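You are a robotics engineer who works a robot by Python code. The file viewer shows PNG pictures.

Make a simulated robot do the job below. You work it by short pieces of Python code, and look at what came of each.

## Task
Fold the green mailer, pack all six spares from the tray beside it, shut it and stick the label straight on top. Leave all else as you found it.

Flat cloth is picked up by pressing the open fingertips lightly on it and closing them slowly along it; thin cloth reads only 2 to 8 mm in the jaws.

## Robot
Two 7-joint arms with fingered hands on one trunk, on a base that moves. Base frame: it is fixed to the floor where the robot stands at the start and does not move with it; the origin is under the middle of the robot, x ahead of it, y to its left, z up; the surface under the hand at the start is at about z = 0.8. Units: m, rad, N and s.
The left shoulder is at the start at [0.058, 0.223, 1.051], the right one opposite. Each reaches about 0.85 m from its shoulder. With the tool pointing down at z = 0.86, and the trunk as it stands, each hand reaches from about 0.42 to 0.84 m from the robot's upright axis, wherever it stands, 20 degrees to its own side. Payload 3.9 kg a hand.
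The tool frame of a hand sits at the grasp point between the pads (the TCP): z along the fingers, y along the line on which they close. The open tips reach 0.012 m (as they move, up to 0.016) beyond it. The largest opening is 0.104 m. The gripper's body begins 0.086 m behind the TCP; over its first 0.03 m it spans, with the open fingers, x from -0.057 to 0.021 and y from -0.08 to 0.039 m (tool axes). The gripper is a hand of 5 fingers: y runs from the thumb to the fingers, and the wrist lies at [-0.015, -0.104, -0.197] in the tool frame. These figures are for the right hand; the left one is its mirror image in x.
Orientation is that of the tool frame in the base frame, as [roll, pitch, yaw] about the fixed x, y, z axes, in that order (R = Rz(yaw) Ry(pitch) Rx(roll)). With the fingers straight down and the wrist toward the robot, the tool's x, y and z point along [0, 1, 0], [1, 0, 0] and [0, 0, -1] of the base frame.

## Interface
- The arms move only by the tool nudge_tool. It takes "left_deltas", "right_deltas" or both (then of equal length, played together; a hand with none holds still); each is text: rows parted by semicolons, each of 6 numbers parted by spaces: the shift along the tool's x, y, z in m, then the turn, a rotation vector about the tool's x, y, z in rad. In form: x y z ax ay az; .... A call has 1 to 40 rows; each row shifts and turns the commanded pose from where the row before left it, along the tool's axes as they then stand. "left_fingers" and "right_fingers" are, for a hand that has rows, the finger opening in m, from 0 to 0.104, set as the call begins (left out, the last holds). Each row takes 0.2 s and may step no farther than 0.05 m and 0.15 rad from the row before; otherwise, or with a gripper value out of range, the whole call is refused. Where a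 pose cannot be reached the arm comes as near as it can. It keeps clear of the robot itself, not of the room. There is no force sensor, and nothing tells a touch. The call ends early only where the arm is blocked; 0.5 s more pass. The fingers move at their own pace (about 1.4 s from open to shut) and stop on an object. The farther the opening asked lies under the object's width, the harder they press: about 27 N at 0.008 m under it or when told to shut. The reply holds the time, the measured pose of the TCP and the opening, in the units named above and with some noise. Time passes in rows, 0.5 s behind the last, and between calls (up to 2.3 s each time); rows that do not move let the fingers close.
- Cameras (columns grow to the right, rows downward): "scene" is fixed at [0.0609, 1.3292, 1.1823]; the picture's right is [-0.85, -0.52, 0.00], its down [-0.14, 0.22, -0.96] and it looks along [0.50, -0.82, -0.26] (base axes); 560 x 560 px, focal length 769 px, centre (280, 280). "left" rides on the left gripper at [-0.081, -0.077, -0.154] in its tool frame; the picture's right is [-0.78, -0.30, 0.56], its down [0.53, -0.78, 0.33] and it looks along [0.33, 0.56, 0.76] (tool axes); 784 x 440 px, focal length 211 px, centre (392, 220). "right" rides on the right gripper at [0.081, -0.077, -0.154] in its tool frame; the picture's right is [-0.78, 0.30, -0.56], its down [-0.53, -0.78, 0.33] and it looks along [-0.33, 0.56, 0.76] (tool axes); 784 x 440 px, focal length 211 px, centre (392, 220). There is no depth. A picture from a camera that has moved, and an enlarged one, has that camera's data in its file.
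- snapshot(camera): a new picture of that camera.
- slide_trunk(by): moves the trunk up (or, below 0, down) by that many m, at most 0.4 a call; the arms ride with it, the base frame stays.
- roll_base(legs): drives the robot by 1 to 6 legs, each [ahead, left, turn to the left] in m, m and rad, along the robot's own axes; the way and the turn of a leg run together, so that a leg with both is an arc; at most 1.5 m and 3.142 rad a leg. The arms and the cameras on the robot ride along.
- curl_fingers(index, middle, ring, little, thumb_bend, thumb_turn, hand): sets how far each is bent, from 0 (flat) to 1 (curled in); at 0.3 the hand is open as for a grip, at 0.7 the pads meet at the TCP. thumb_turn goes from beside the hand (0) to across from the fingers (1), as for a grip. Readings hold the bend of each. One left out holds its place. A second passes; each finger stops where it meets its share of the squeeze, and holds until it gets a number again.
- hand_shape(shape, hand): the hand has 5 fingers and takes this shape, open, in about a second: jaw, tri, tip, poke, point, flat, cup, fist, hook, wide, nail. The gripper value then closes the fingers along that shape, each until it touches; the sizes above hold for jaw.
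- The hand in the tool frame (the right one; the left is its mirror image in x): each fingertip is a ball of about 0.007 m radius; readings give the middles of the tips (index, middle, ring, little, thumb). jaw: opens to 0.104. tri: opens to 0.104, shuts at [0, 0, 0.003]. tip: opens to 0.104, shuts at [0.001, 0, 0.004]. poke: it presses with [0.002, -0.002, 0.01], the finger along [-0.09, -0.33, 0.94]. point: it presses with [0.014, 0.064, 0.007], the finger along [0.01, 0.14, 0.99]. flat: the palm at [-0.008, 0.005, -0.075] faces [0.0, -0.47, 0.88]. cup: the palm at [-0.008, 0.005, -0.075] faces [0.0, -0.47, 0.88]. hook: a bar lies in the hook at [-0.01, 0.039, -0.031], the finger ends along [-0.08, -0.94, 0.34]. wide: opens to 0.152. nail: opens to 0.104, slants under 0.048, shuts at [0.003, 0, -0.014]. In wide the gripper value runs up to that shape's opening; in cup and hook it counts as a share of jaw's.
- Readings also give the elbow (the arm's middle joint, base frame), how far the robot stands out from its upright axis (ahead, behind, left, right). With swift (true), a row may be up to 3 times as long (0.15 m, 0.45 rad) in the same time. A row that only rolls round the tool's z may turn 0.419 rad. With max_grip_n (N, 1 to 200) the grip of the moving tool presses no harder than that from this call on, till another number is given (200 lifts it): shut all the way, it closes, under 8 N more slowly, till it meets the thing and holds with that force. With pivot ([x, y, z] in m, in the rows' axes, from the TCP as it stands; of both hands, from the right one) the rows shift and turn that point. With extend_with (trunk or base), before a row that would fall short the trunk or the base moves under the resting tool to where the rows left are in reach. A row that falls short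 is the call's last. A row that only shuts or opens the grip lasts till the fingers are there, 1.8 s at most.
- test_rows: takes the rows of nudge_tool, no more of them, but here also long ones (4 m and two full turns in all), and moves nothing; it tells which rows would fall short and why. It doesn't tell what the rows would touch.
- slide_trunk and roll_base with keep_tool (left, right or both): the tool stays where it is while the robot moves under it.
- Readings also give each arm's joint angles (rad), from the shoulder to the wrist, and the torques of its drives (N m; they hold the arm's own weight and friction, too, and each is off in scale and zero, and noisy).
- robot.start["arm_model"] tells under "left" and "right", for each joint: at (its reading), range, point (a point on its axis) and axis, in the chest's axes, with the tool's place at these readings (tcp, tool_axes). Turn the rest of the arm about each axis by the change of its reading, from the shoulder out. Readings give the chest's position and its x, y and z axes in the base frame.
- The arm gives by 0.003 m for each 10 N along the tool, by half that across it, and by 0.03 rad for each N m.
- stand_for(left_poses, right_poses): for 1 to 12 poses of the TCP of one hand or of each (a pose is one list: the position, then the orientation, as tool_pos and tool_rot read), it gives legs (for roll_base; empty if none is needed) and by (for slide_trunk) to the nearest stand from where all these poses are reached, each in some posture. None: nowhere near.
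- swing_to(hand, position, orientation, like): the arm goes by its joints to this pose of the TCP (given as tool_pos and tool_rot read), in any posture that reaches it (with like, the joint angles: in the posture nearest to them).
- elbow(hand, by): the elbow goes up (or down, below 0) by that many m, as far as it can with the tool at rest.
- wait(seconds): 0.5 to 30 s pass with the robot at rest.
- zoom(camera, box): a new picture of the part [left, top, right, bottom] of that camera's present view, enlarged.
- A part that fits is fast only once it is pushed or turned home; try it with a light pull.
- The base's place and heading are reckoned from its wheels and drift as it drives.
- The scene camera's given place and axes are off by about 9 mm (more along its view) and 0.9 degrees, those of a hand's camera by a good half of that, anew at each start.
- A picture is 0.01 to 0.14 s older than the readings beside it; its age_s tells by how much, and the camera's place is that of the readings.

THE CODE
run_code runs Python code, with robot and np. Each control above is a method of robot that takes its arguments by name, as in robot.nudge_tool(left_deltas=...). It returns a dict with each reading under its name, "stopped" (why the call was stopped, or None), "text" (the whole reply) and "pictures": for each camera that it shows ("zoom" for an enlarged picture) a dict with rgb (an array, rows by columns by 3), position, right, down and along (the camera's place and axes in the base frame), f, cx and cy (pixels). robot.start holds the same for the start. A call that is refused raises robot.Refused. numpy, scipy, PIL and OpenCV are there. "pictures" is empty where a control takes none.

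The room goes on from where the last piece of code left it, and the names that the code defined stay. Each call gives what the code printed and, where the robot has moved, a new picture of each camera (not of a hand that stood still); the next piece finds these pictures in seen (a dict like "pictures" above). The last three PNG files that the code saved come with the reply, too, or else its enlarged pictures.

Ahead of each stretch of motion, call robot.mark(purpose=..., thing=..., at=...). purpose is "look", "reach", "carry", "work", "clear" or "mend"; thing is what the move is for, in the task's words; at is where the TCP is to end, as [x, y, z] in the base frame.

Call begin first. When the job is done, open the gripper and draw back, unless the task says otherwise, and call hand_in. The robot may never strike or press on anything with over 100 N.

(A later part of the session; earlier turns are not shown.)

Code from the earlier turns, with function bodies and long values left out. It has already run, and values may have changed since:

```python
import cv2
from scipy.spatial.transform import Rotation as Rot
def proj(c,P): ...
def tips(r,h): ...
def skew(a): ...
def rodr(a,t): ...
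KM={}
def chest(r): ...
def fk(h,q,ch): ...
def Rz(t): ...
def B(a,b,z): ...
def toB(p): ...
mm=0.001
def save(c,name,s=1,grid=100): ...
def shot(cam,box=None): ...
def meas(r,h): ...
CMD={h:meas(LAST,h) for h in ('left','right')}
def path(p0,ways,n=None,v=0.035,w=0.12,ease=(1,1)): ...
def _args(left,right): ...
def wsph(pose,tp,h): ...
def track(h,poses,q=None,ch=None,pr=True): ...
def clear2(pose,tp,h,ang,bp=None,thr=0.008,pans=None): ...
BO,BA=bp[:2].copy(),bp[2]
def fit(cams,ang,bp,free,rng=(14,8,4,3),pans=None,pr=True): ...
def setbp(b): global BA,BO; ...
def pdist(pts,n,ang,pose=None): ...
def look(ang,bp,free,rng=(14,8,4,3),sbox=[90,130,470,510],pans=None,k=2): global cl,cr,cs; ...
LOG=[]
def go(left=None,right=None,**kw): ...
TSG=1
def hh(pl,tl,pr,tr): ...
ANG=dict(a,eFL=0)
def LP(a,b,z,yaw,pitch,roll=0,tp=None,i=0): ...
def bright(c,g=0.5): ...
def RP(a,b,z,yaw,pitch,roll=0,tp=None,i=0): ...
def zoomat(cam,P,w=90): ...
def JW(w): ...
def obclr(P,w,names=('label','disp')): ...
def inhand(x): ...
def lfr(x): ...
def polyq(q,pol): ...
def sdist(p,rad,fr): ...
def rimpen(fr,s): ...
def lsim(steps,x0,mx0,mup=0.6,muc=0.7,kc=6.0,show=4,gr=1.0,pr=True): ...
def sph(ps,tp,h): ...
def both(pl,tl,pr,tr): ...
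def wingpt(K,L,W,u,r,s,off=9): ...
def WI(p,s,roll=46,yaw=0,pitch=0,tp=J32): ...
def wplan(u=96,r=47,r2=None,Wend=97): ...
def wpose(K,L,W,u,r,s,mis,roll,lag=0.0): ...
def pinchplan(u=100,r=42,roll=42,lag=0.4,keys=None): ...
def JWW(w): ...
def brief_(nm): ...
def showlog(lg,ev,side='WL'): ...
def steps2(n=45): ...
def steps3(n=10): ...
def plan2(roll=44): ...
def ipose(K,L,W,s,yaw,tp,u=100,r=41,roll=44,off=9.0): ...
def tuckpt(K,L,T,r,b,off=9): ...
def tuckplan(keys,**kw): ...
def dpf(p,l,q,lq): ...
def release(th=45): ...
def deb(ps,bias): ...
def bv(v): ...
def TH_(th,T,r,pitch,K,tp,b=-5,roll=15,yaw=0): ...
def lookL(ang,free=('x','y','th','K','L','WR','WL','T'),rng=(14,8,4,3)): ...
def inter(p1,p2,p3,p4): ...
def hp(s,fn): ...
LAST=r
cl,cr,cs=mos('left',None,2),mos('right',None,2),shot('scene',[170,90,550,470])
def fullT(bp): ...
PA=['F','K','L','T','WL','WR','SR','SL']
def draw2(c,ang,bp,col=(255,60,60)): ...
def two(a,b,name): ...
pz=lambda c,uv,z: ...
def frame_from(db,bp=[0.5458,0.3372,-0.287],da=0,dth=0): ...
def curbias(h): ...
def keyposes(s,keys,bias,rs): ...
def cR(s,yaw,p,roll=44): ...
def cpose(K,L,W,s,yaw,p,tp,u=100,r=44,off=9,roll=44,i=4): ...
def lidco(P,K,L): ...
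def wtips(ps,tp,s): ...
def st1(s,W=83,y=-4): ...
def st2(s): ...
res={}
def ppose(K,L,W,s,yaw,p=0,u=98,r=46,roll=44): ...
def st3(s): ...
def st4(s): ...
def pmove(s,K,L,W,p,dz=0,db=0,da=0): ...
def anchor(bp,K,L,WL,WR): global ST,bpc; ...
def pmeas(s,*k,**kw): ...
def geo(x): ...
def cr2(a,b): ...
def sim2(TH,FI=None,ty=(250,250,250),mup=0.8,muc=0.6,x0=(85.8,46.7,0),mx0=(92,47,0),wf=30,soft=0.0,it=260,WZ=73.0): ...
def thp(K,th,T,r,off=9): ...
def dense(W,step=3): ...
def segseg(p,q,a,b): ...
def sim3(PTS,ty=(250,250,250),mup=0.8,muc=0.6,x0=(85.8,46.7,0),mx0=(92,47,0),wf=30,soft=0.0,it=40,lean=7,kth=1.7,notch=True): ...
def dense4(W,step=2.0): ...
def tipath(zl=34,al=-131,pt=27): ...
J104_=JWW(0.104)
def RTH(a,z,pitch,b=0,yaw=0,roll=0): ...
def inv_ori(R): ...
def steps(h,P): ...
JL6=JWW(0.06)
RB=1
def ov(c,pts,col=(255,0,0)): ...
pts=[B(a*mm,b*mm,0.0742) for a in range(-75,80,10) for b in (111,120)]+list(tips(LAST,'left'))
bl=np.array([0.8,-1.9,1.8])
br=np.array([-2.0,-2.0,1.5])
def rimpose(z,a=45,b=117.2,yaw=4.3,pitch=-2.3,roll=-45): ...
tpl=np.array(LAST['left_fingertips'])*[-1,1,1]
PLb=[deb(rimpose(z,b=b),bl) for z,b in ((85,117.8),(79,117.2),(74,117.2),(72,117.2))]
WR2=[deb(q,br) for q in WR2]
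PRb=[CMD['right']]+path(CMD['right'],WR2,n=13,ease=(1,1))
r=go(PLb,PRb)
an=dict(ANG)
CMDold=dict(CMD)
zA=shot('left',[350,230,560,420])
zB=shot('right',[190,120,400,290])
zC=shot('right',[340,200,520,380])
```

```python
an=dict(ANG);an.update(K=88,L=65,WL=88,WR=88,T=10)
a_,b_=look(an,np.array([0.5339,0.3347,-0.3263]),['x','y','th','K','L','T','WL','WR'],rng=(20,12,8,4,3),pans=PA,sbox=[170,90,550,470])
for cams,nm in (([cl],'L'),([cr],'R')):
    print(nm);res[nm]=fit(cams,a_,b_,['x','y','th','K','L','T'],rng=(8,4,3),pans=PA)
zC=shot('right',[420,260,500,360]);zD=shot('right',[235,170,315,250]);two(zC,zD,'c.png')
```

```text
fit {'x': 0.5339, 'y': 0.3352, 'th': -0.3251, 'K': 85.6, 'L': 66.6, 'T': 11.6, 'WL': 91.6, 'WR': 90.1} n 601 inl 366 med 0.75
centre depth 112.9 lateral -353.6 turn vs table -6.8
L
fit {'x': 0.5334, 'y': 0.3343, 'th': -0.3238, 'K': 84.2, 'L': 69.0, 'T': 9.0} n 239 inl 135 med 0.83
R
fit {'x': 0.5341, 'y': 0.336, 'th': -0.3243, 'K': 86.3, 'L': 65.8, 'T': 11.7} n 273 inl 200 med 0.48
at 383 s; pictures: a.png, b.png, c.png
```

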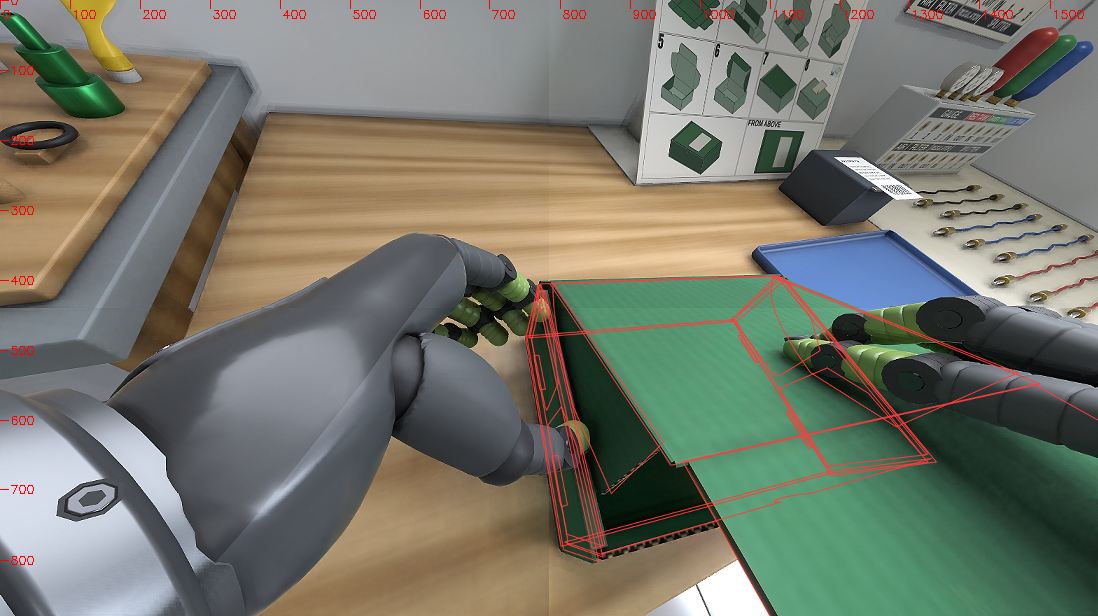

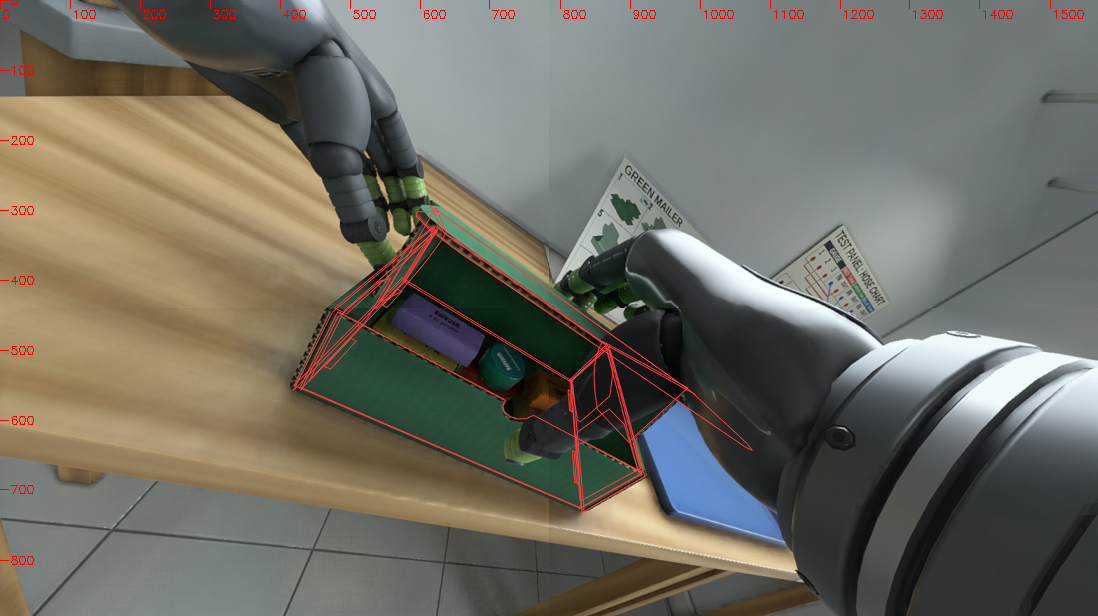

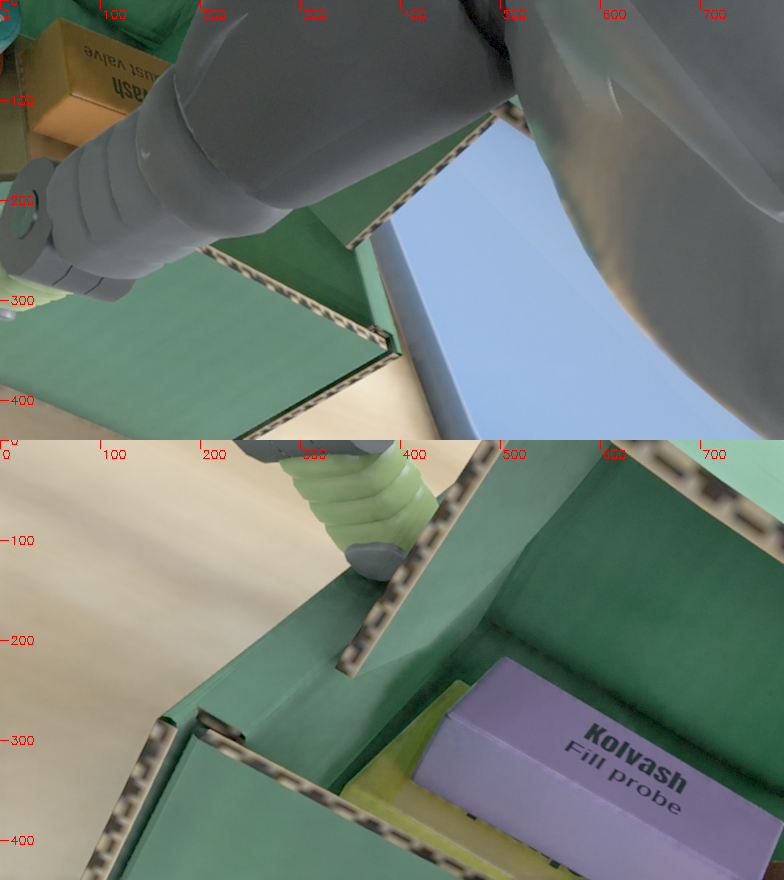

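```python
bpc=np.array([0.534,0.3354,-0.3248]);setbp(bpc);ANG.update(K=85.6,L=66.6,T=11.5,WL=91.6,WR=89)
print('right',lidco(tips(LAST,'right'),85.6,66.6).tolist());print('left',np.round(toB(tips(LAST,'left'))*1000,1).tolist())
tpr=np.array(LAST['right_fingertips']);print(clear2(meas(LAST,'right'),tpr,'right',ANG,bp=bpc,thr=0.012))
print(len(LOG),TSG)
```

```text
right [[113.0, 10.0, 8.5], [113.8, -7.7, 7.0], [115.7, -22.5, 8.8], [129.4, -38.8, 23.9], [174.0, 2.9, -79.9]]
left [[50.7, 123.0, 79.7], [49.2, 134.5, 67.5], [45.9, 149.4, 58.5], [45.1, 167.5, 56.8], [-28.0, 117.4, 82.2]]
['L:middle3- -2.0', 'T:thumb1+ 0.2']
97 1
at 383 s; pictures: none, as the robot has not moved
```

```python
def feats(h,r):
    q=r[h+'_joint angles'];ch=chest(r);m=KM[h];R=ch[1].copy();p=ch[0].copy();pts=[];axs=[];Rs=[];ps=[]
    for i in range(7):
        pts.append(R@m['pt'][i]+p);axs.append(R@m['ax'][i])
        Ri=rodr(m['ax'][i],q[i]-m['at'][i]);p=p+R@(m['pt'][i]-Ri@m['pt'][i]);R=R@Ri;Rs.append(R)
    A=np.zeros((7,28));g=np.array([0,0,9.81])
    for i in range(7):
        for k in range(i,7):
            A[i,4*k]=axs[i]@np.cross(pts[k]-pts[i],g)
            for j in range(3): A[i,4*k+1+j]=axs[i]@np.cross(Rs[k][:,j]*0.1,g)
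    return np.c_[A,np.eye(7)]
GM={}
for h in ('left','right'):
    rr=[q for q in LOG if h+'_joint torques' in q];A=np.array([feats(h,q) for q in rr]);y=np.array([q[h+'_joint torques'] for q in rr])
    sc_=np.array([1,1,1,1,3,3,4.]);w=np.ones(len(rr))
    for it in range(12):
        Wt=(w[:,None]*sc_).ravel();X=A.reshape(-1,35)*Wt[:,None];th_=np.linalg.solve(X.T@X+1e-3*np.eye(35),X.T@(y.ravel()*Wt))
        e=(y-A@th_);n=np.linalg.norm(e*sc_,axis=1);w=1/np.sqrt(1+(n/np.median(n)*1.5)**4)
    GM[h]=th_;print(h,'median abs resid',np.median(np.abs(e),0).round(2))
def ext(r,h,pt=None):
    p,R,pts,axs=fk(h,r[h+'_joint angles'],chest(r));pt=p if pt is None else pt
    d=np.array(r[h+'_joint torques'])-feats(h,r)@GM[h];J=np.cross(axs,pt-pts);Wt=np.array([1,1,1,1,3,3,3.])
    F=np.linalg.lstsq(J*Wt[:,None],-d*Wt,rcond=None)[0];return (F@Rz(BA)).round(1),d.round(2)
for q in LOG[-14:]: print(q['time'],'L',ext(q,'left')[0],'R',*ext(q,'right'))
```

```text
left median abs resid [0.71 0.68 0.41 0.58 0.3  0.15 0.03]
right median abs resid [0.77 0.42 0.53 0.35 0.11 0.13 0.05]
350.7 L [ 1.6 -0.5 -0. ] R [ 0.   0.5 -0.3] [ 0.17  0.32  0.01 -0.2  -0.03 -0.02 -0.06]
352.9 L [ 0.3 -0.1  0. ] R [-0.7 -2.   1.7] [-0.92 -1.19 -0.02  0.54  0.02 -0.03 -0.09]
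355.8 L [-4.7  5.8  4. ] R [ -2.1 -11.3   6.7] [-3.18 -5.47 -0.82  2.18  0.77  2.49 -0.28]
358.9 L [0.2 1.8 0.5] R [-1.1 -1.9  0.7] [-0.19 -0.72  0.21 -0.03  0.03  0.12 -0.01]
361.2 L [-0.5  1.5  1.4] R [ 0.2 -2.2  1.1] [-0.66 -1.41 -0.01  0.64  0.11  0.35 -0.07]
363.2 L [-4.   1.8  2.1] R [-0.5 -1.7 -0.1] [ 0.29 -0.82  0.37  0.16 -0.11  0.37 -0.08]
365.0 L [-2.8  2.   1.3] R [ 1.8  0.3 -1.5] [ 0.89  0.06  0.44  0.48  0.03  0.04 -0.08]
367.4 L [ 0.1  2.6 -0.6] R [ 1.6 -2.5 -1.3] [ 0.77 -2.    0.72  0.83 -0.04  0.52 -0.04]
369.1 L [-0.6 10.9  4.8] R [  0.  -10.8   6.1] [-2.92 -5.24 -1.48  2.61  1.11  2.57 -0.28]
370.8 L [-2.1 11.6  6.2] R [ -0.1 -11.7   8.4] [-3.85 -4.87 -2.98  2.26  1.58  2.86 -0.44]
372.1 L [-5.7 11.2  5.3] R [  1.3 -11.8   6.9] [-3.32 -5.46 -2.65  2.28  1.44  2.83 -0.37]
376.4 L [-2.3  1.2  3.9] R [-0.1  0.2  0.1] [ 0.02  0.24  0.08 -0.34  0.06 -0.02  0.01]
379.3 L [ 0.5 -1.1 -0.3] R [ 0.6  0.2 -0.1] [ 0.08  0.31 -0.14  0.52  0.12  0.01  0.06]
382.6 L [-1.4 -1.2  4.5] R [-1.1 -2.1  7.3] [-3.29  0.12 -1.35 -0.11  1.12  0.81  0.01]
at 383 s; pictures: none, as the robot has not moved
```

```python
tr=tips(LAST,'right');print('at fingers',ext(LAST,'right',tr[1]))
z1=zoomat('left',B(0.07,0.11,0.076),45);z2=zoomat('left',B(0.07,-0.11,0.076),45);two(z1,z2,'a.png')
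z3=zoomat('right',B(0.0,-0.06,0.045),90);z4=zoomat('right',B(-0.055,-0.109,0.073),36);two(z3,z4,'b.png')
z5=zoomat('left',tr[0],90);z6=zoomat('right',B(0.04,0.10,0.06),80);two(z5,z6,'c.png')
```

```text
at fingers (array([-1.5, -1.8,  6.5]), array([-3.29,  0.12, -1.35, -0.11,  1.12,  0.81,  0.01]))
at 383 s; pictures: a.png, b.png, c.png
```

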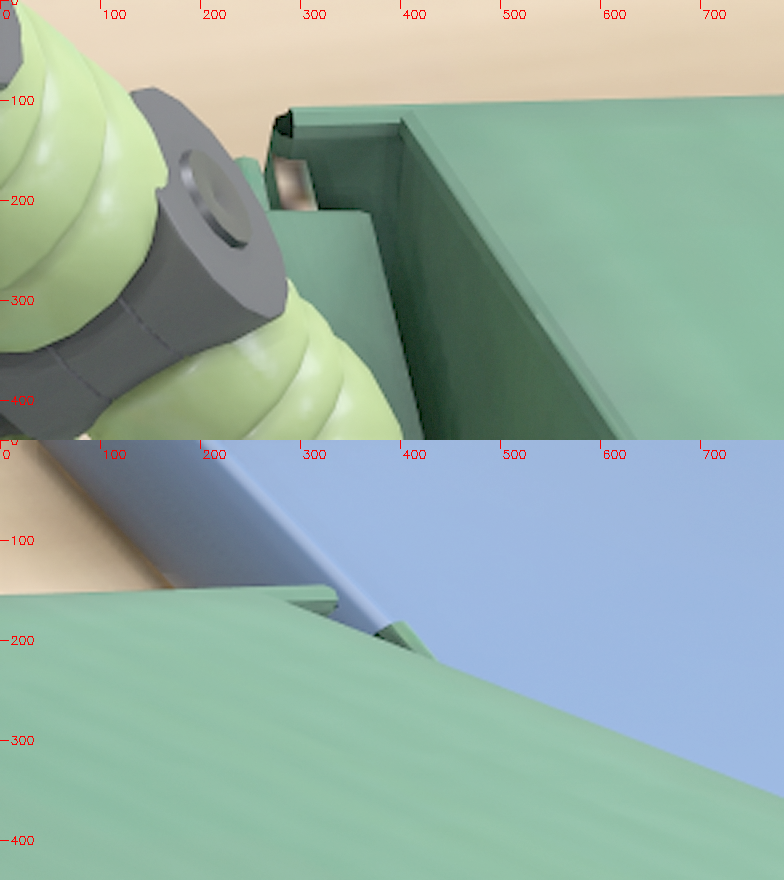

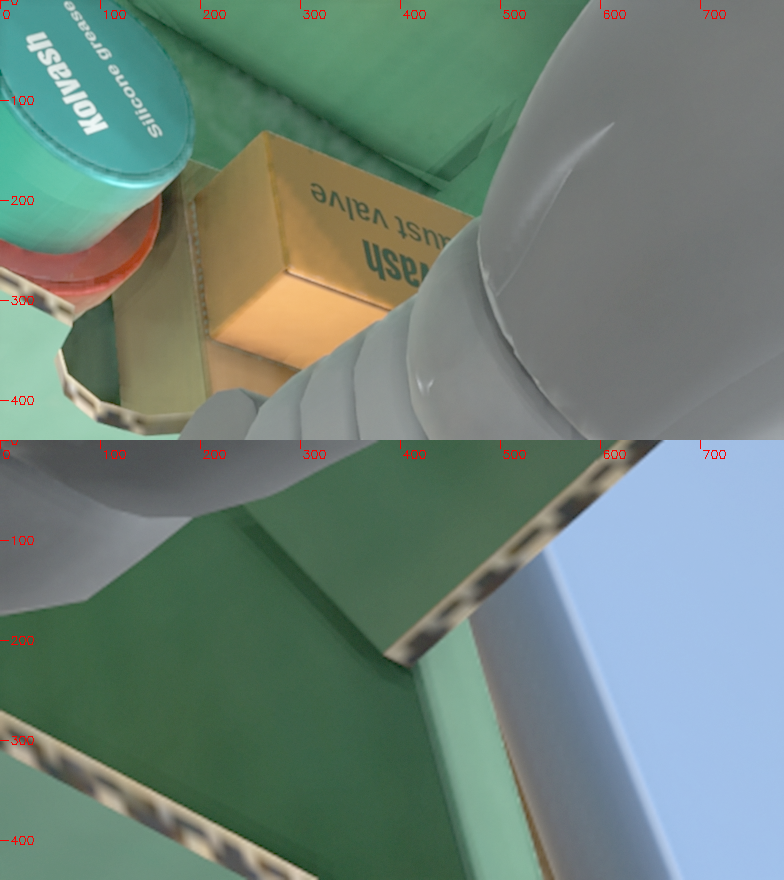

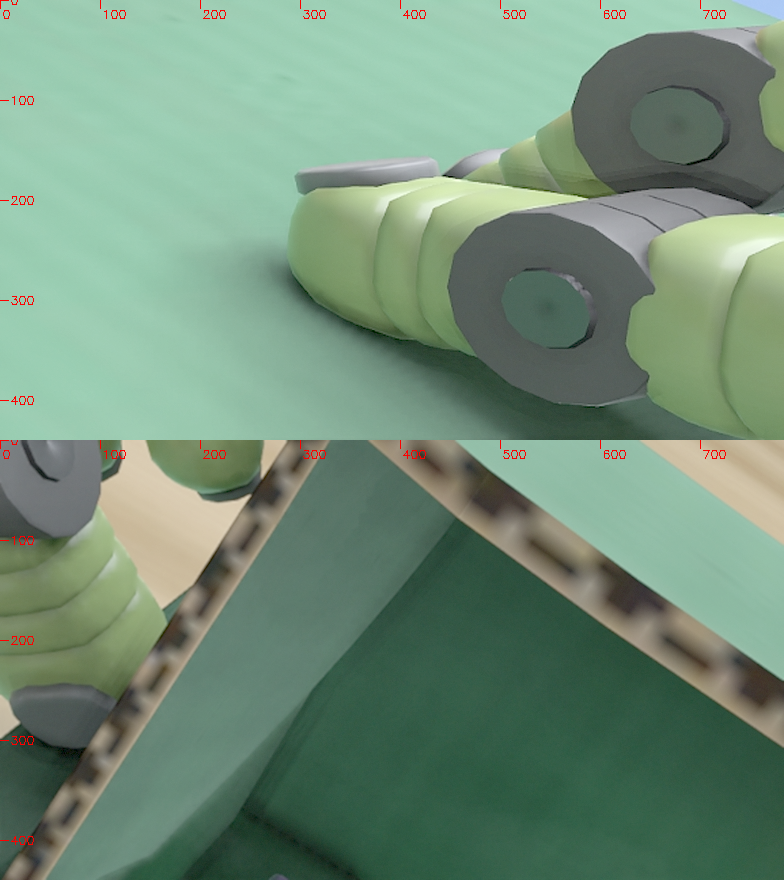

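```python
import re,ast
def cmdtips():
    r=robot.test_rows(left_deltas='0 0 0 0 0 0',right_deltas='0 0 0 0 0 0');o={}
    for l in r['text'].split('\n'):
        if 'fingertips at' in l: o[l.split()[0]]=np.array(ast.literal_eval(l.split('frame): ')[1]))
    return o
ct=cmdtips()
for h in ('left','right'):
    print(h,'cmd-meas',np.round((ct[h]-tips(LAST,h))@Rz(BA)*1000,1).tolist())
    t=CMDold[h][0]+np.array(LAST[h+'_fingertips'])@CMDold[h][1].T;print('   cmd-old',np.round((ct[h]-t)@Rz(BA)*1000,1).tolist())
print('orange',pz(z3,(266,132),43.5),pz(z3,(287,272),43.5))
print([ (j['range']) for j in robot.start['arm_model']['right']['joints']] if 'joints' in robot.start['arm_model']['right'] else robot.start['arm_model']['right'].keys())
```

```text
left cmd-meas [[-1.6, -2.4, -1.7], [-2.1, -1.9, -1.5], [-0.7, -1.7, -1.5], [1.3, -1.4, -0.8], [0.3, -0.5, -3.2]]
   cmd-old [[2.5, -0.6, 8.3], [1.9, -0.1, 8.4], [3.1, 0.1, 8.4], [5.1, 0.4, 9.1], [4.4, 1.2, 7.5]]
right cmd-meas [[0.4, -0.3, -3.2], [0.3, 0.0, -2.2], [6.6, -1.3, 3.3], [1.0, -0.3, -4.5], [-0.1, -0.2, -0.4]]
   cmd-old [[5.2, 0.6, 37.7], [5.0, 1.0, 38.5], [10.9, -0.3, 43.9], [3.3, 0.7, 35.6], [8.9, 1.9, 31.2]]
orange [  6.  -33.8  43.5] [-21.  -39.   43.5]
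dict_keys(['at', 'range', 'point', 'axis', 'slides', 'tcp', 'tool_axes'])
at 383 s; pictures: scene
```

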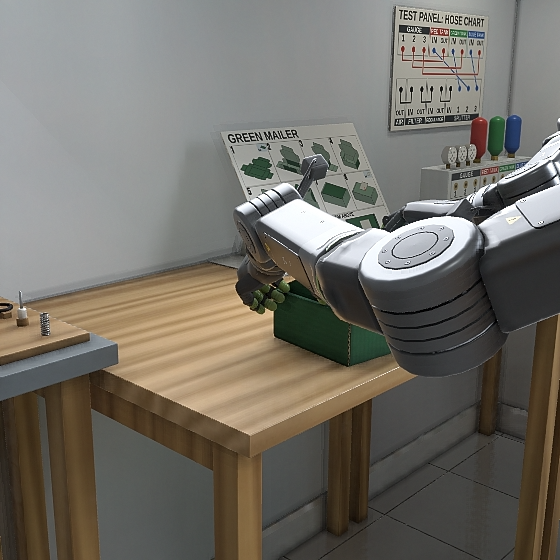

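```python
r=robot.wait(seconds=0.5);LAST=r;LOG.append({k:v for k,v in r.items() if k not in('pictures','text')})
for h in ('left','right'): print(h,r[h+'_bend'],r[h+'_fingertips'],r[h+'_gripper_width'],np.round(toB(meas(r,h)[0])*1000,1),inv_ori(meas(r,h)[1]).round(1),ext(r,h)[0])
ct=cmdtips()
for h in ('left','right'): print(h,'cmd-meas',np.round((ct[h]-tips(LAST,h))@Rz(BA)*1000,1).tolist())
print(robot.start['arm_model']['right']['range'])
a_,b_=look(ANG,bpc,['x','y','th','K','L','T','WL','WR'],rng=(12,8,4,3),pans=PA,sbox=[170,90,550,470])
```

```text
left [0.47, 0.47, 0.47, 0.47, 0.45, 0.99] [[-0.006, 0.0375, 0.0041], [0.0111, 0.0383, 0.0041], [0.0282, 0.0369, -0.0003], [0.0416, 0.0392, -0.0124], [-0.0008, -0.0391, 0.0028]] 0.0623 [ 11.6 124.6  83.3] [  5.9  -2.6 -45.4] [-0.8 -2.6  4.8]
right [0.35, 0.35, 0.32, 0.36, 0.36, 0.98] [[0.0066, 0.0522, 0.0045], [-0.0111, 0.052, 0.0045], [-0.0265, 0.0575, -0.001], [-0.0422, 0.0525, -0.0162], [0.0003, -0.0561, 0.0017]] 0.0902 [-61.4   2.8 111.2] [ 0.6 28.2  0.5] [-1.1  0.2  1.6]
left cmd-meas [[-0.6, -0.8, -5.0], [-1.5, -0.8, -4.8], [-0.1, -0.5, -4.8], [0.7, -0.3, -4.6], [0.2, -0.9, -4.7]]
right cmd-meas [[4.0, -0.8, 1.0], [5.2, 0.5, 2.3], [1.9, -0.3, -1.1], [1.6, 0.2, -1.0], [2.6, -0.1, -0.2]]
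[[-1.15192, 2.96706], [-0.40143, 2.56563], [-2.56563, 2.56563], [0.03491, 2.51327], [-2.86234, 2.86234], [-2.00713, 2.00713], [-3.00197, 3.00197]]
fit {'x': 0.534, 'y': 0.3347, 'th': -0.3244, 'K': 84.6, 'L': 65.8, 'T': 18.7, 'WL': 91.4, 'WR': 89.5} n 680 inl 375 med 0.78
centre depth 113.1 lateral -354.0 turn vs table -6.7
at 384 s; pictures: scene, a.png, b.png, c.png
```

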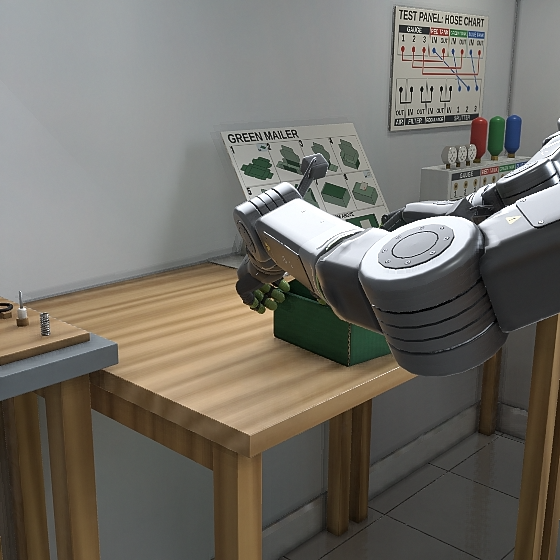

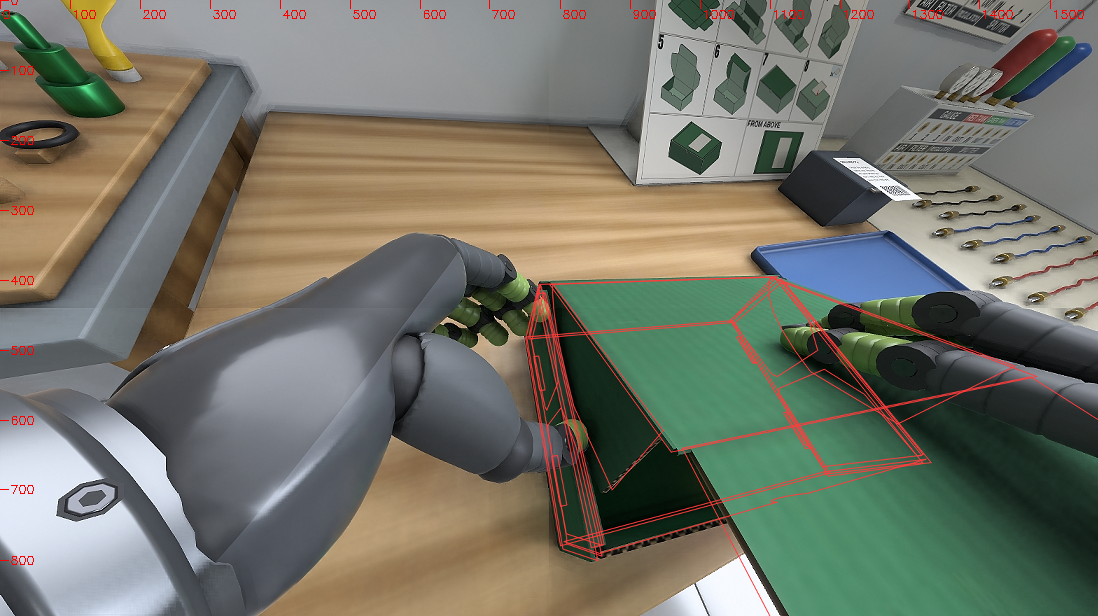

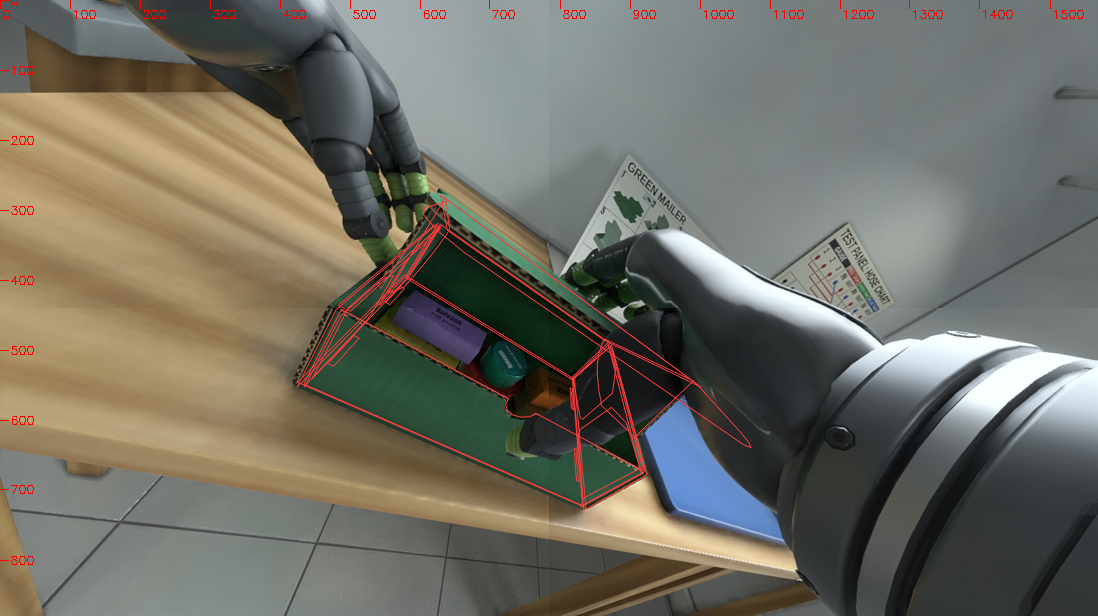

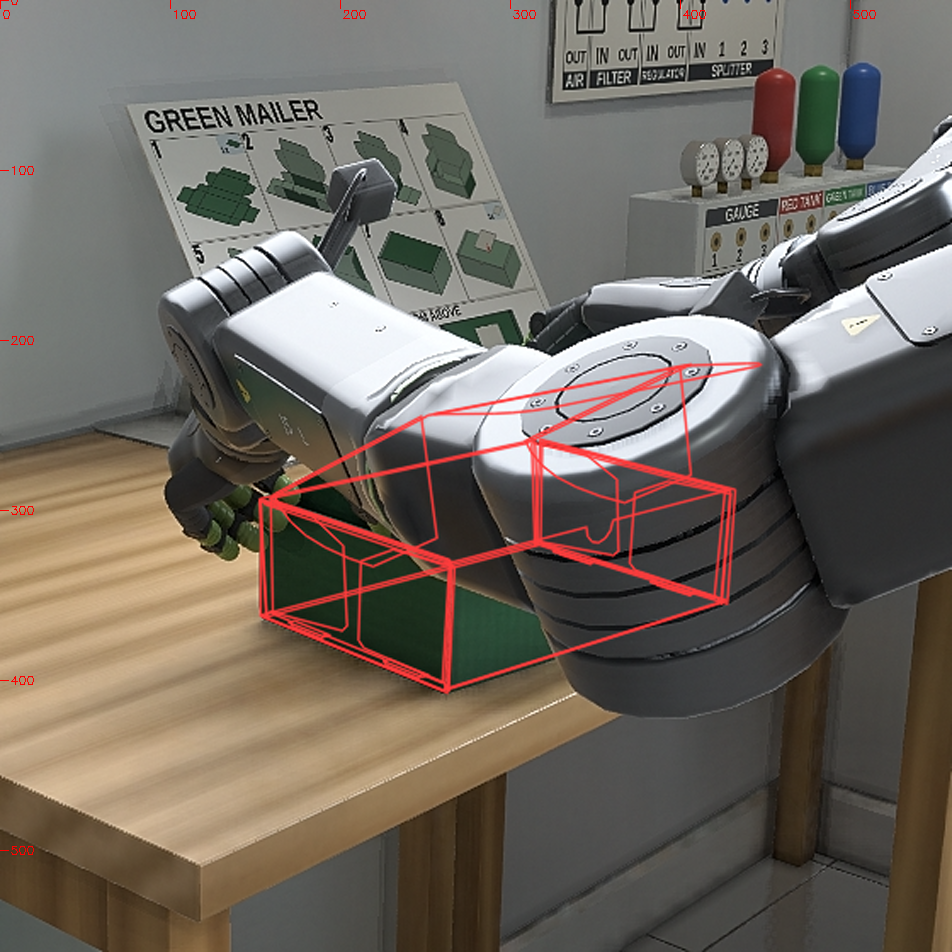

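```python
bpc=np.array([0.534,0.335,-0.3245]);setbp(bpc);ANG.update(K=84.8,L=65.7,T=17,WL=91.4,WR=89.3)
def resync():
    ct=cmdtips()
    for h in ('left','right'):
        P,R=meas(LAST,h);t=np.array(LAST[h+'_fingertips']);X=t@R.T;d=ct[h]-(P+X);mX=X.mean(0)
        A=np.vstack([np.c_[np.eye(3),-skew(x-mX)] for x in X]+[np.c_[np.zeros((3,3)),np.eye(3)*0.05]]);sol=np.linalg.lstsq(A,np.r_[d.ravel(),0,0,0],rcond=None)[0]
        Qr=Rot.from_rotvec(sol[3:]).as_matrix();CMD[h]=(P+mX+sol[:3]-Qr@mX,Qr@R);print(h,'cmd',np.round(toB(CMD[h][0])*1000,1),inv_ori(CMD[h][1]).round(1))
resync()
print('left',np.round(toB(tips(LAST,'left'))*1000,1).tolist());print('right',lidco(tips(LAST,'right'),84.8,65.7).tolist())
J104_=np.array([[0.0059,0.057,0.0032],[-0.0113,0.0586,0.0038],[-0.0281,0.0594,0.0002],[-0.0428,0.0568,-0.0192],[0.0,-0.0588,0.0018]])
def lidpt(K,th,u,off):
    H,eu,C,et,no,nl=geo(np.radians([K,180-K-th,0]));return H+u*eu+off*nl
def RFI(a,z,pitch,b=-2,yaw=0,roll=0,tp=None): return RP(a,b,z,yaw,pitch,roll,tp=J104_ if tp is None else tp,i=(0,1))
SW=[RFI(*lidpt(84.8,29.3,113,8.3),24),RFI(*lidpt(84.8,29.3,112,8.3),0),RFI(*lidpt(84.8,29.3,108,8.3),-24),RFI(*lidpt(84.8,29.3,98,8.3),-30),RFI(*lidpt(84.8,29.3,86,8.8),-27)]
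FO=[RTH(*thp(85,28.5,22,53,8),-17,b=RB),RTH(*thp(85,28,42,53,7),-6,b=RB),RTH(*thp(84.6,28,64,52,7),3,b=RB)]
PRa=[SW[0]]+path(SW[0],SW[1:]+FO,v=0.03,w=0.14)
for i,q in enumerate(PRa):
    o=[]
    for T in (5,12,18):
        an=dict(ANG);an['T']=T;p_,rad,l=wsph(q,J104_,'right');d=pdist(p_,'T',an,bpc)[0]-rad;o.append('%s %.0f'%(l[d.argmin()],d.min()*1000))
    print(i,np.round(toB(q[0])*1000),round(inv_ori(q[1])[1]),o,lidco(wtips(q,J104_,-1),84.8,65.9)[[1,4]].tolist(),hh(meas(LAST,'left'),JL6,q,J104_))
r=robot.test_rows(**_args(None,PRa));print(r['text'][:100]);track('right',PRa[:8]);track('right',PRa);print(steps('right',PRa))
```

```text
left cmd [ 11.3 124.3  78.5] [  5.8  -2.6 -45.1]
right cmd [-58.1   3.4 111.6] [ 0.  28.6  1.2]
left [[49.6, 121.8, 83.0], [48.6, 133.7, 70.8], [45.3, 148.6, 61.8], [45.7, 166.8, 60.6], [-27.1, 118.5, 83.7]]
right [[113.3, 10.3, 4.9], [113.1, -7.4, 4.7], [114.6, -22.9, 12.3], [129.9, -38.8, 16.2], [173.4, 3.0, -85.2]]
0 [-66.   1. 114.] 24 ['thumb1 7', 'thumb1 5', 'thumb1 5'] [[112.3, -10.6, 8.8], [184.0, 0.7, -84.2]] thumb3-index3 109
1 [-67.   1. 118.] 21 ['thumb1 6', 'thumb1 5', 'thumb1 4'] [[112.2, -10.6, 8.9], [189.5, 0.7, -79.5]] camera-camera 106
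2 [-68.   1. 124.] 14 ['thumb1 4', 'thumb1 4', 'thumb1 4'] [[111.9, -10.6, 9.1], [198.6, 0.7, -70.0]] camera-camera 92
3 [-69.   1. 131.] 6 ['thumb1 4', 'thumb2 3', 'thumb2 3'] [[111.3, -10.6, 9.0], [207.8, 0.7, -57.9]] camera-camera 78
4 [-69.   1. 139.] -1 ['thumb2 3', 'thumb2 3', 'thumb2 3'] [[111.2, -10.6, 8.3], [215.7, 0.7, -45.1]] camera-camera 68
5 [-67.   1. 147.] -9 ['thumb2 3', 'thumb3 4', 'thumb3 4'] [[111.3, -10.6, 9.1], [222.1, 0.7, -30.0]] camera-camera 61
6 [-64.   1. 155.] -17 ['thumb3 4', 'thumb3 4', 'thumb3 6'] [[110.5, -10.6, 10.0], [225.4, 0.7, -14.0]] camera-camera 60
7 [-59.   1. 159.] -24 ['thumb3 2', 'thumb3 8', 'thumb3 14'] [[107.0, -10.6, 8.0], [224.1, 0.7, -0.5]] camera-camera 61
8 [-41.   1. 155.] -28 ['thumb3 4', 'thumb3 11', 'thumb3 16'] [[89.5, -10.6, 9.2], [206.9, 0.7, 9.1]] camera-camera 63
9 [-42.   1. 145.] -21 ['thumb3 -8', 'thumb3 -7', 'thumb3 -1'] [[85.9, -10.4, 7.4], [202.3, 0.9, -8.1]] camera-camera 51
10 [-44.   1. 138.] -13 ['thumb3 -9', 'thumb3 -9', 'thumb3 -8'] [[85.6, -10.3, 8.6], [198.9, 1.0, -22.3]] camera-camera 47
11 [-44.   1. 131.] -5 ['thumb2 -10', 'thumb2 -10', 'thumb2 -10'] [[84.3, -10.3, 9.9], [192.5, 1.0, -35.8]] camera-camera 47
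12 [-40.   1. 125.] 0 ['thumb2 -11', 'thumb2 -10', 'thumb2 -10'] [[80.0, -10.3, 12.1], [183.0, 1.0, -44.2]] camera-camera 49
13 [-37.   1. 122.] 3 ['thumb2 -11', 'thumb2 -10', 'thumb2 -10'] [[77.0, -10.3, 13.4], [177.3, 1.0, -47.6]] camera-camera 50
every row is in reach
right fingertips at the last pose, as now bent (base frame): [[0.553, 0.336, 0
right ik err 0.0000 margin 0.18 q [ 1.69  0.3  -1.55  1.41  1.4  -1.58  1.37] elbow [0.29 0.09 1.17] wrist [0.46 0.34 1.18]
right ik err 0.0000 margin 0.18 q [ 1.69  0.32 -1.75  1.7   0.91 -1.49  1.73] elbow [0.29 0.09 1.16] wrist [0.39 0.37 1.11]
(0.018, 0.134)
at 384 s; pictures: scene
```

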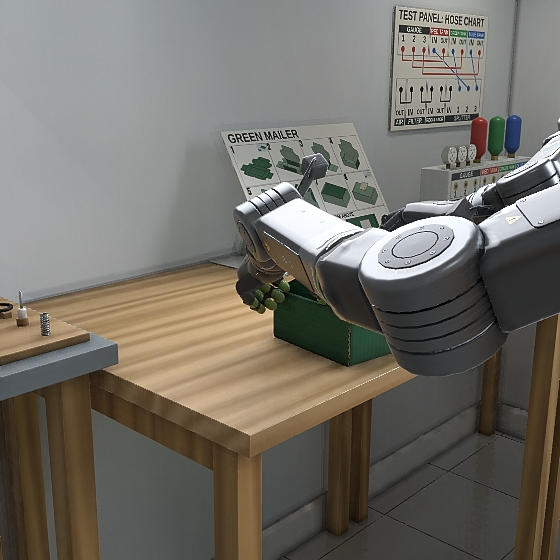

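```python
TH0=27.9;br=np.array([-2.6,-1.0,1.2])
SW=[RFI(*lidpt(84.8,TH0,117,8.3),25),RFI(*lidpt(84.8,TH0,119,8.3),12),RFI(*lidpt(84.8,TH0,118,8.3),-8),RFI(*lidpt(84.8,TH0,113,8.3),-24),RFI(*lidpt(84.8,TH0,99,8.3),-29),RFI(*lidpt(84.8,TH0,86,8.8),-26)]
FO=[RTH(*thp(85,TH0,22,53,8),-16,b=RB),RTH(*thp(85,TH0,42,53,7),-5,b=RB),RTH(*thp(84.6,TH0,64,52,7),4,b=RB)]
PRa=[SW[0]]+path(SW[0],SW[1:],n=10,v=0.02,w=0.14,ease=(1,0))+path(SW[-1],FO,n=6,v=0.02,w=0.14,ease=(0,1))
for i,q in enumerate(PRa[:12]):
    o=[]
    for T in (4,10,16):
        an=dict(ANG);an.update(T=T,L=180-84.8-TH0);p_,rad,l=wsph(q,J104_,'right');d=pdist(p_,'T',an,bpc)[0]-rad;o.append('%s %.0f'%(l[d.argmin()],d.min()*1000))
    print(i,round(inv_ori(q[1])[1]),o,lidco(wtips(q,J104_,-1),84.8,180-84.8-TH0)[[1,4]].tolist())
PRb=[deb(q,br) for q in PRa]
tpl=np.array(LAST['left_fingertips'])*[-1,1,1]
def rimp(z,bi,bt,da=0):
    yaw=5.8+np.degrees(((bt-118.5)-(bi-121.8))/77)*-1
    return LP(49+da,bi,z,yaw,-2.3,-45.2,tp=tpl,i=0)
for sg in (1,): print(np.round(toB(wtips(rimp(83,118.5,118.5),tpl,1))*1000,1).tolist())
PLb=[deb(q,bl) for q in (rimp(83.5,118.8,118.8),rimp(78,118,118.5,-0.5),rimp(73,117,118.2,-1.5),rimp(70,116.3,118,-2))]
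print(steps('left',PLb),steps('right',PRb))
```

```text
0 25 ['thumb1 11', 'thumb1 9', 'thumb1 8'] [[116.3, -10.6, 8.8], [188.7, 0.7, -83.7]]
1 22 ['thumb1 10', 'thumb1 9', 'thumb1 9'] [[117.0, -10.6, 8.7], [194.0, 0.7, -79.9]]
2 17 ['thumb1 10', 'thumb1 10', 'thumb1 10'] [[118.1, -10.6, 8.5], [203.3, 0.7, -72.3]]
3 10 ['thumb1 10', 'thumb1 10', 'thumb2 9'] [[118.0, -10.6, 8.7], [211.7, 0.7, -62.0]]
4 4 ['thumb2 9', 'thumb2 9', 'thumb2 9'] [[117.4, -10.6, 9.0], [218.5, 0.7, -50.7]]
5 -3 ['thumb2 9', 'thumb2 9', 'thumb2 9'] [[117.2, -10.6, 8.8], [224.4, 0.7, -39.0]]
6 -9 ['thumb2 9', 'thumb3 10', 'thumb3 10'] [[117.2, -10.6, 8.2], [229.1, 0.7, -27.3]]
7 -16 ['thumb3 10', 'thumb3 10', 'thumb3 12'] [[116.6, -10.6, 8.9], [231.9, 0.7, -13.7]]
8 -22 ['thumb3 9', 'thumb3 11', 'thumb3 16'] [[113.6, -10.6, 8.7], [230.7, 0.7, -0.7]]
9 -28 ['thumb3 6', 'thumb3 13', 'thumb3 20'] [[101.2, -10.6, 8.2], [218.6, 0.7, 10.4]]
10 -26 ['thumb3 1', 'thumb3 7', 'thumb3 12'] [[85.2, -10.6, 8.5], [202.6, 0.7, 6.6]]
11 -20 ['thumb3 -8', 'thumb3 -5', 'thumb3 1'] [[86.6, -10.4, 8.8], [203.2, 0.9, -5.1]]
[[49.0, 118.5, 83.0], [48.6, 130.5, 70.8], [46.0, 145.6, 61.9], [47.2, 163.7, 60.8], [-27.8, 118.6, 83.3]]
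(0.006, 0.043) (0.016, 0.113)
at 384 s; pictures: none, as the robot has not moved
```

```python
robot.mark(purpose='mend',thing='front flap of the green mailer lid',at=[float(x) for x in PRb[-1][0]])
r=go(PLb,PRb,right_fingers=0.104)
if r['stopped']: resync()
an=dict(ANG);an.update(K=84.8,L=67.5,T=60)
a_,b_=look(an,bpc,['x','y','th','K','L','T','WL','WR'],rng=(16,10,6,4,3),pans=PA,sbox=[170,90,550,470])
print(ext(r,'left')[0],ext(r,'right')[0],lidco(tips(LAST,'right'),a_['K'],a_['L']).tolist())
```

```text
t 387.9 stopped None
left B [  8.  126.4  68.8] err mm [-0.4  2.4  0.5] rot [-0.008  0.001  0.003] w 0.0585 q [ 1.08  0.56 -1.05  1.22  1.6  -0.77  0.38] el [0.27 0.78 1.01]
   bend [0.48, 0.47, 0.47, 0.47, 0.47, 0.99] tipsB [[43.7, 121.5, 70.3], [45.7, 132.8, 56.8], [43.4, 147.9, 47.8], [45.0, 166.0, 46.8], [-30.6, 122.2, 68.6]]
right B [-37.    3.8 121.9] err mm [-2.9  1.8  0.3] rot [ 0.009 -0.006 -0.008] w 0.0952 q [ 1.46  0.33 -1.47  1.71  0.71 -1.66  1.56] el [0.29 0.09 1.1 ]
   bend [0.3, 0.3, 0.3, 0.3, 0.37, 0.97] tipsB [[21.6, 11.2, 123.0], [22.6, -6.2, 122.6], [23.3, -22.3, 126.0], [20.5, -38.7, 144.8], [-96.0, 3.0, 117.4]]
EXTRA ["left joints allow a turn about the tool's z of: [0.873, -1.745]", "right joints allow a turn about the tool's z of: [2.094, -3.142]"]
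fit {'x': 0.5309, 'y': 0.3304, 'th': -0.3295, 'K': 86.3, 'L': 65.3, 'T': 74.2, 'WL': 84.2, 'WR': -1477.6} n 411 inl 197 med 1.09
centre depth 110.9 lateral -358.8 turn vs table -7.0
[ 0.8  2.3 -0.7] [-2.3 -0.2  2.2] [[76.3, 11.2, 16.7], [75.2, -6.2, 16.8], [76.2, -22.3, 20.2], [87.6, -38.7, 35.4], [177.1, 3.0, -44.1]]
at 389 s; pictures: scene, right, left, a.png, b.png, c.png
```

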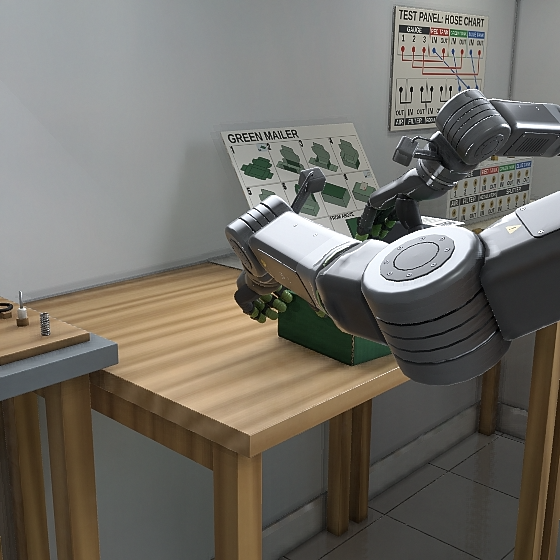

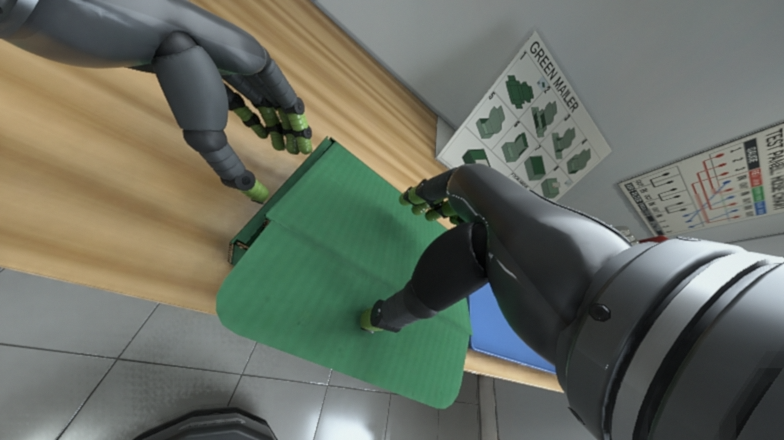

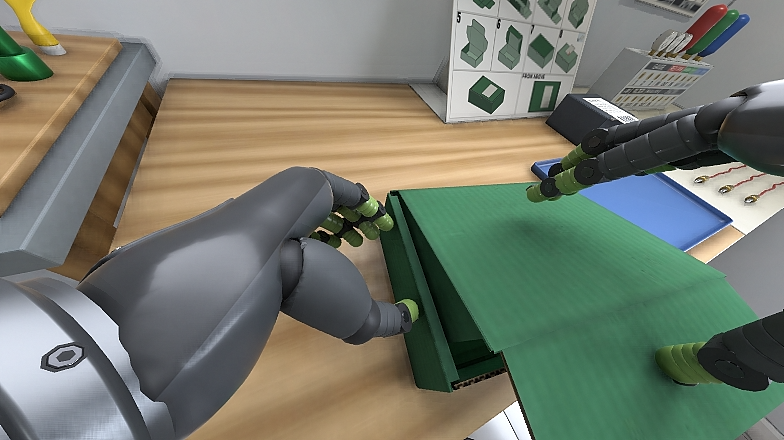

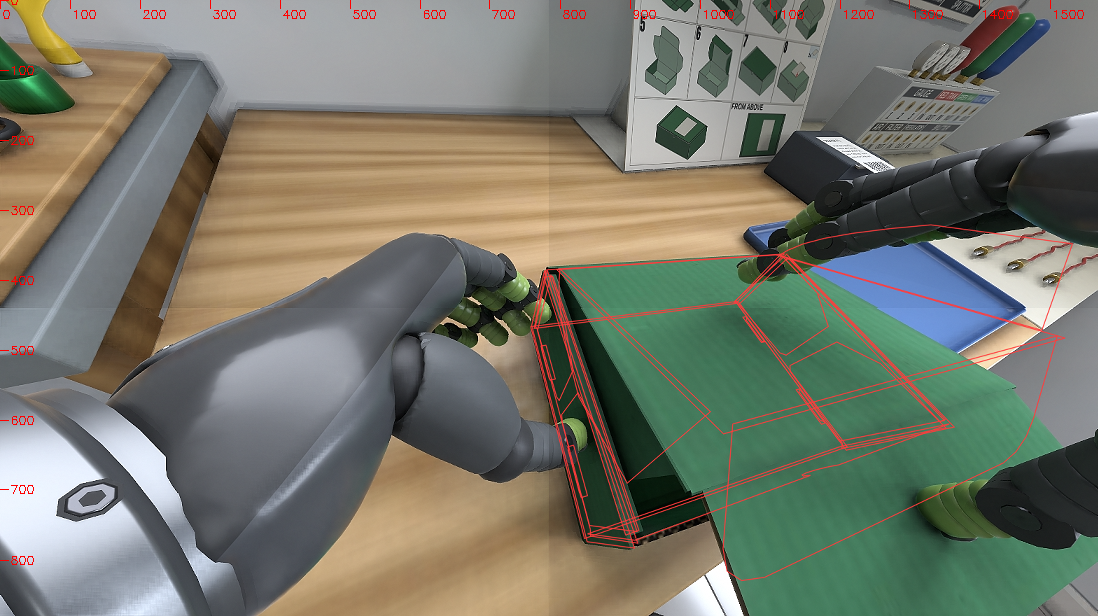

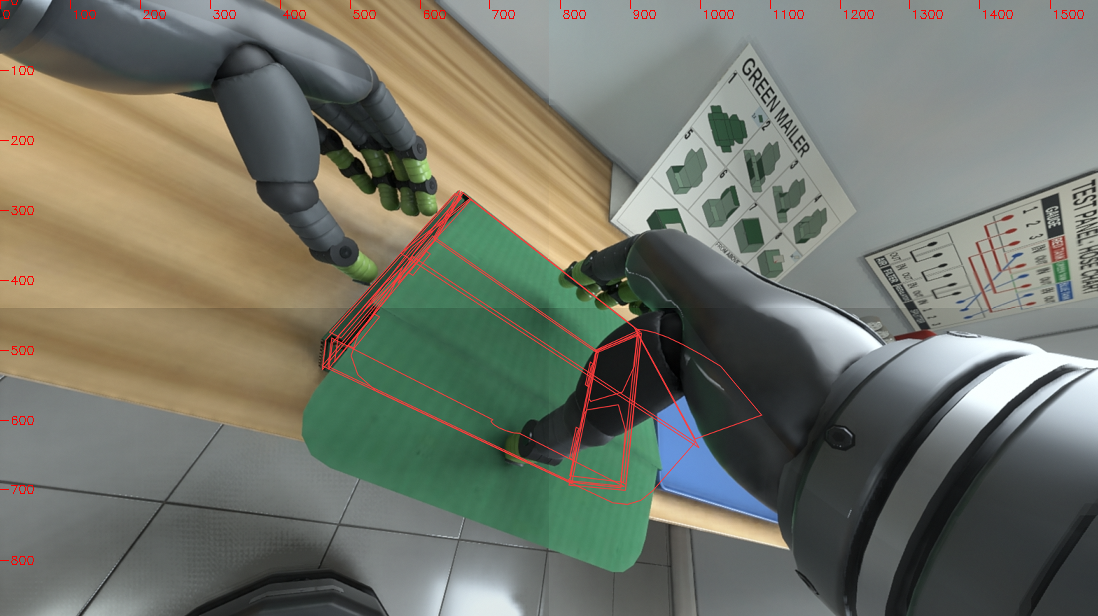

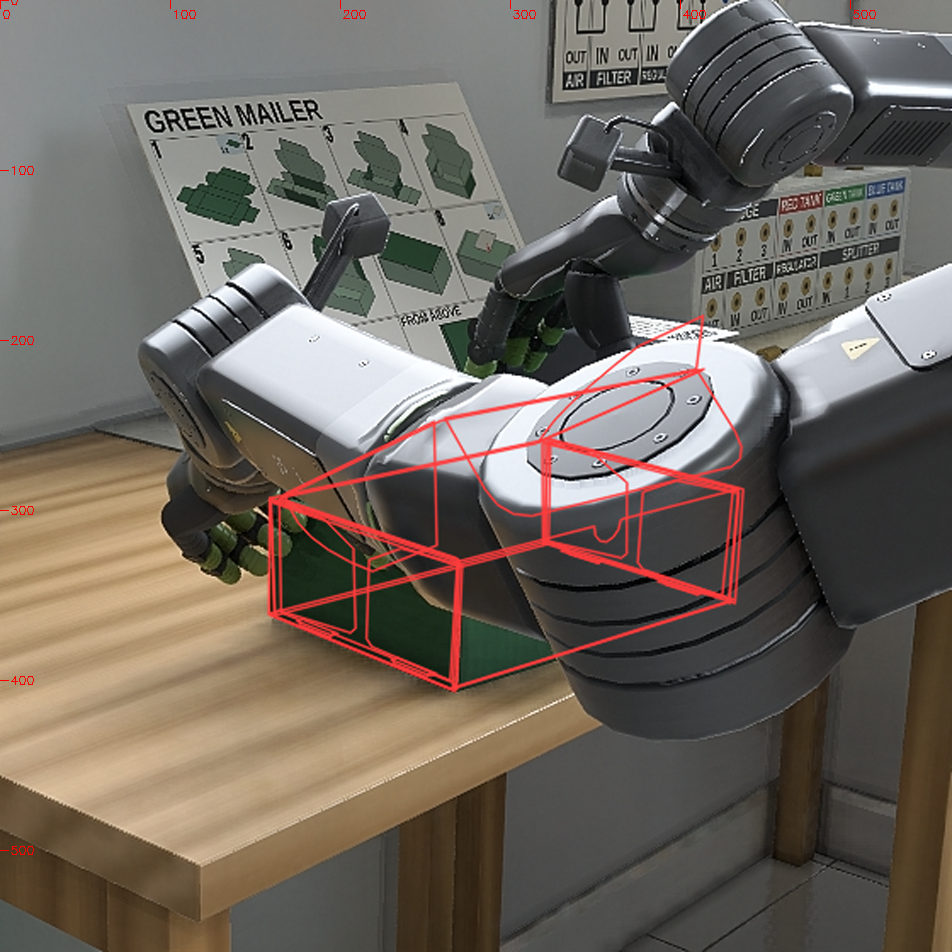

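```python
an=dict(ANG);an.update(K=86,L=80,T=14,WL=88,WR=88)
PB_=['F','K','L','T','WL','SR','SL']
a_,b_=look(an,np.array([0.531,0.3304,-0.3295]),['x','y','th','K','L','T'],rng=(20,12,8,4,3),pans=PB_,sbox=[170,90,550,470])
for cams,nm in (([cl],'L'),([cr],'R'),([cs],'S')):
    print(nm);res[nm]=fit(cams,a_,b_,['x','y','th','K','L','T'] if nm!='S' else ['x','y','th'],rng=(8,4,3),pans=PB_)
setbp(b_);print(lidco(tips(LAST,'right'),a_['K'],a_['L']).tolist(),np.round(toB(tips(LAST,'right'))*1000,1).tolist(),np.round(toB(tips(LAST,'left'))*1000,1).tolist())
```

```text
fit {'x': 0.5312, 'y': 0.33, 'th': -0.3326, 'K': 87.2, 'L': 77.2, 'T': 23.3} n 473 inl 250 med 0.9
centre depth 111.3 lateral -359.2 turn vs table -7.2
L
fit {'x': 0.5301, 'y': 0.3288, 'th': -0.3371, 'K': 86.3, 'L': 78.1, 'T': 22.9} n 215 inl 137 med 0.41
R
fit {'x': 0.5346, 'y': 0.3307, 'th': -0.3401, 'K': 90.5, 'L': 73.3, 'T': 25.1} n 203 inl 135 med 0.45
S
fit {'x': 0.5301, 'y': 0.3218, 'th': -0.3558} n 77 inl 47 med 0.79
[[68.7, 17.0, 33.7], [67.5, -0.5, 33.6], [67.6, -16.5, 37.1], [75.3, -32.9, 54.5], [180.5, 7.8, -3.2]] [[22.6, 17.0, 123.0], [23.7, -0.5, 122.6], [24.6, -16.5, 126.0], [21.9, -32.9, 144.8], [-94.9, 7.8, 117.4]] [[43.8, 127.4, 70.3], [45.7, 138.8, 56.8], [43.3, 153.8, 47.8], [44.7, 172.0, 46.8], [-30.5, 127.6, 68.6]]
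at 392 s; pictures: a.png, b.png, c.png
```

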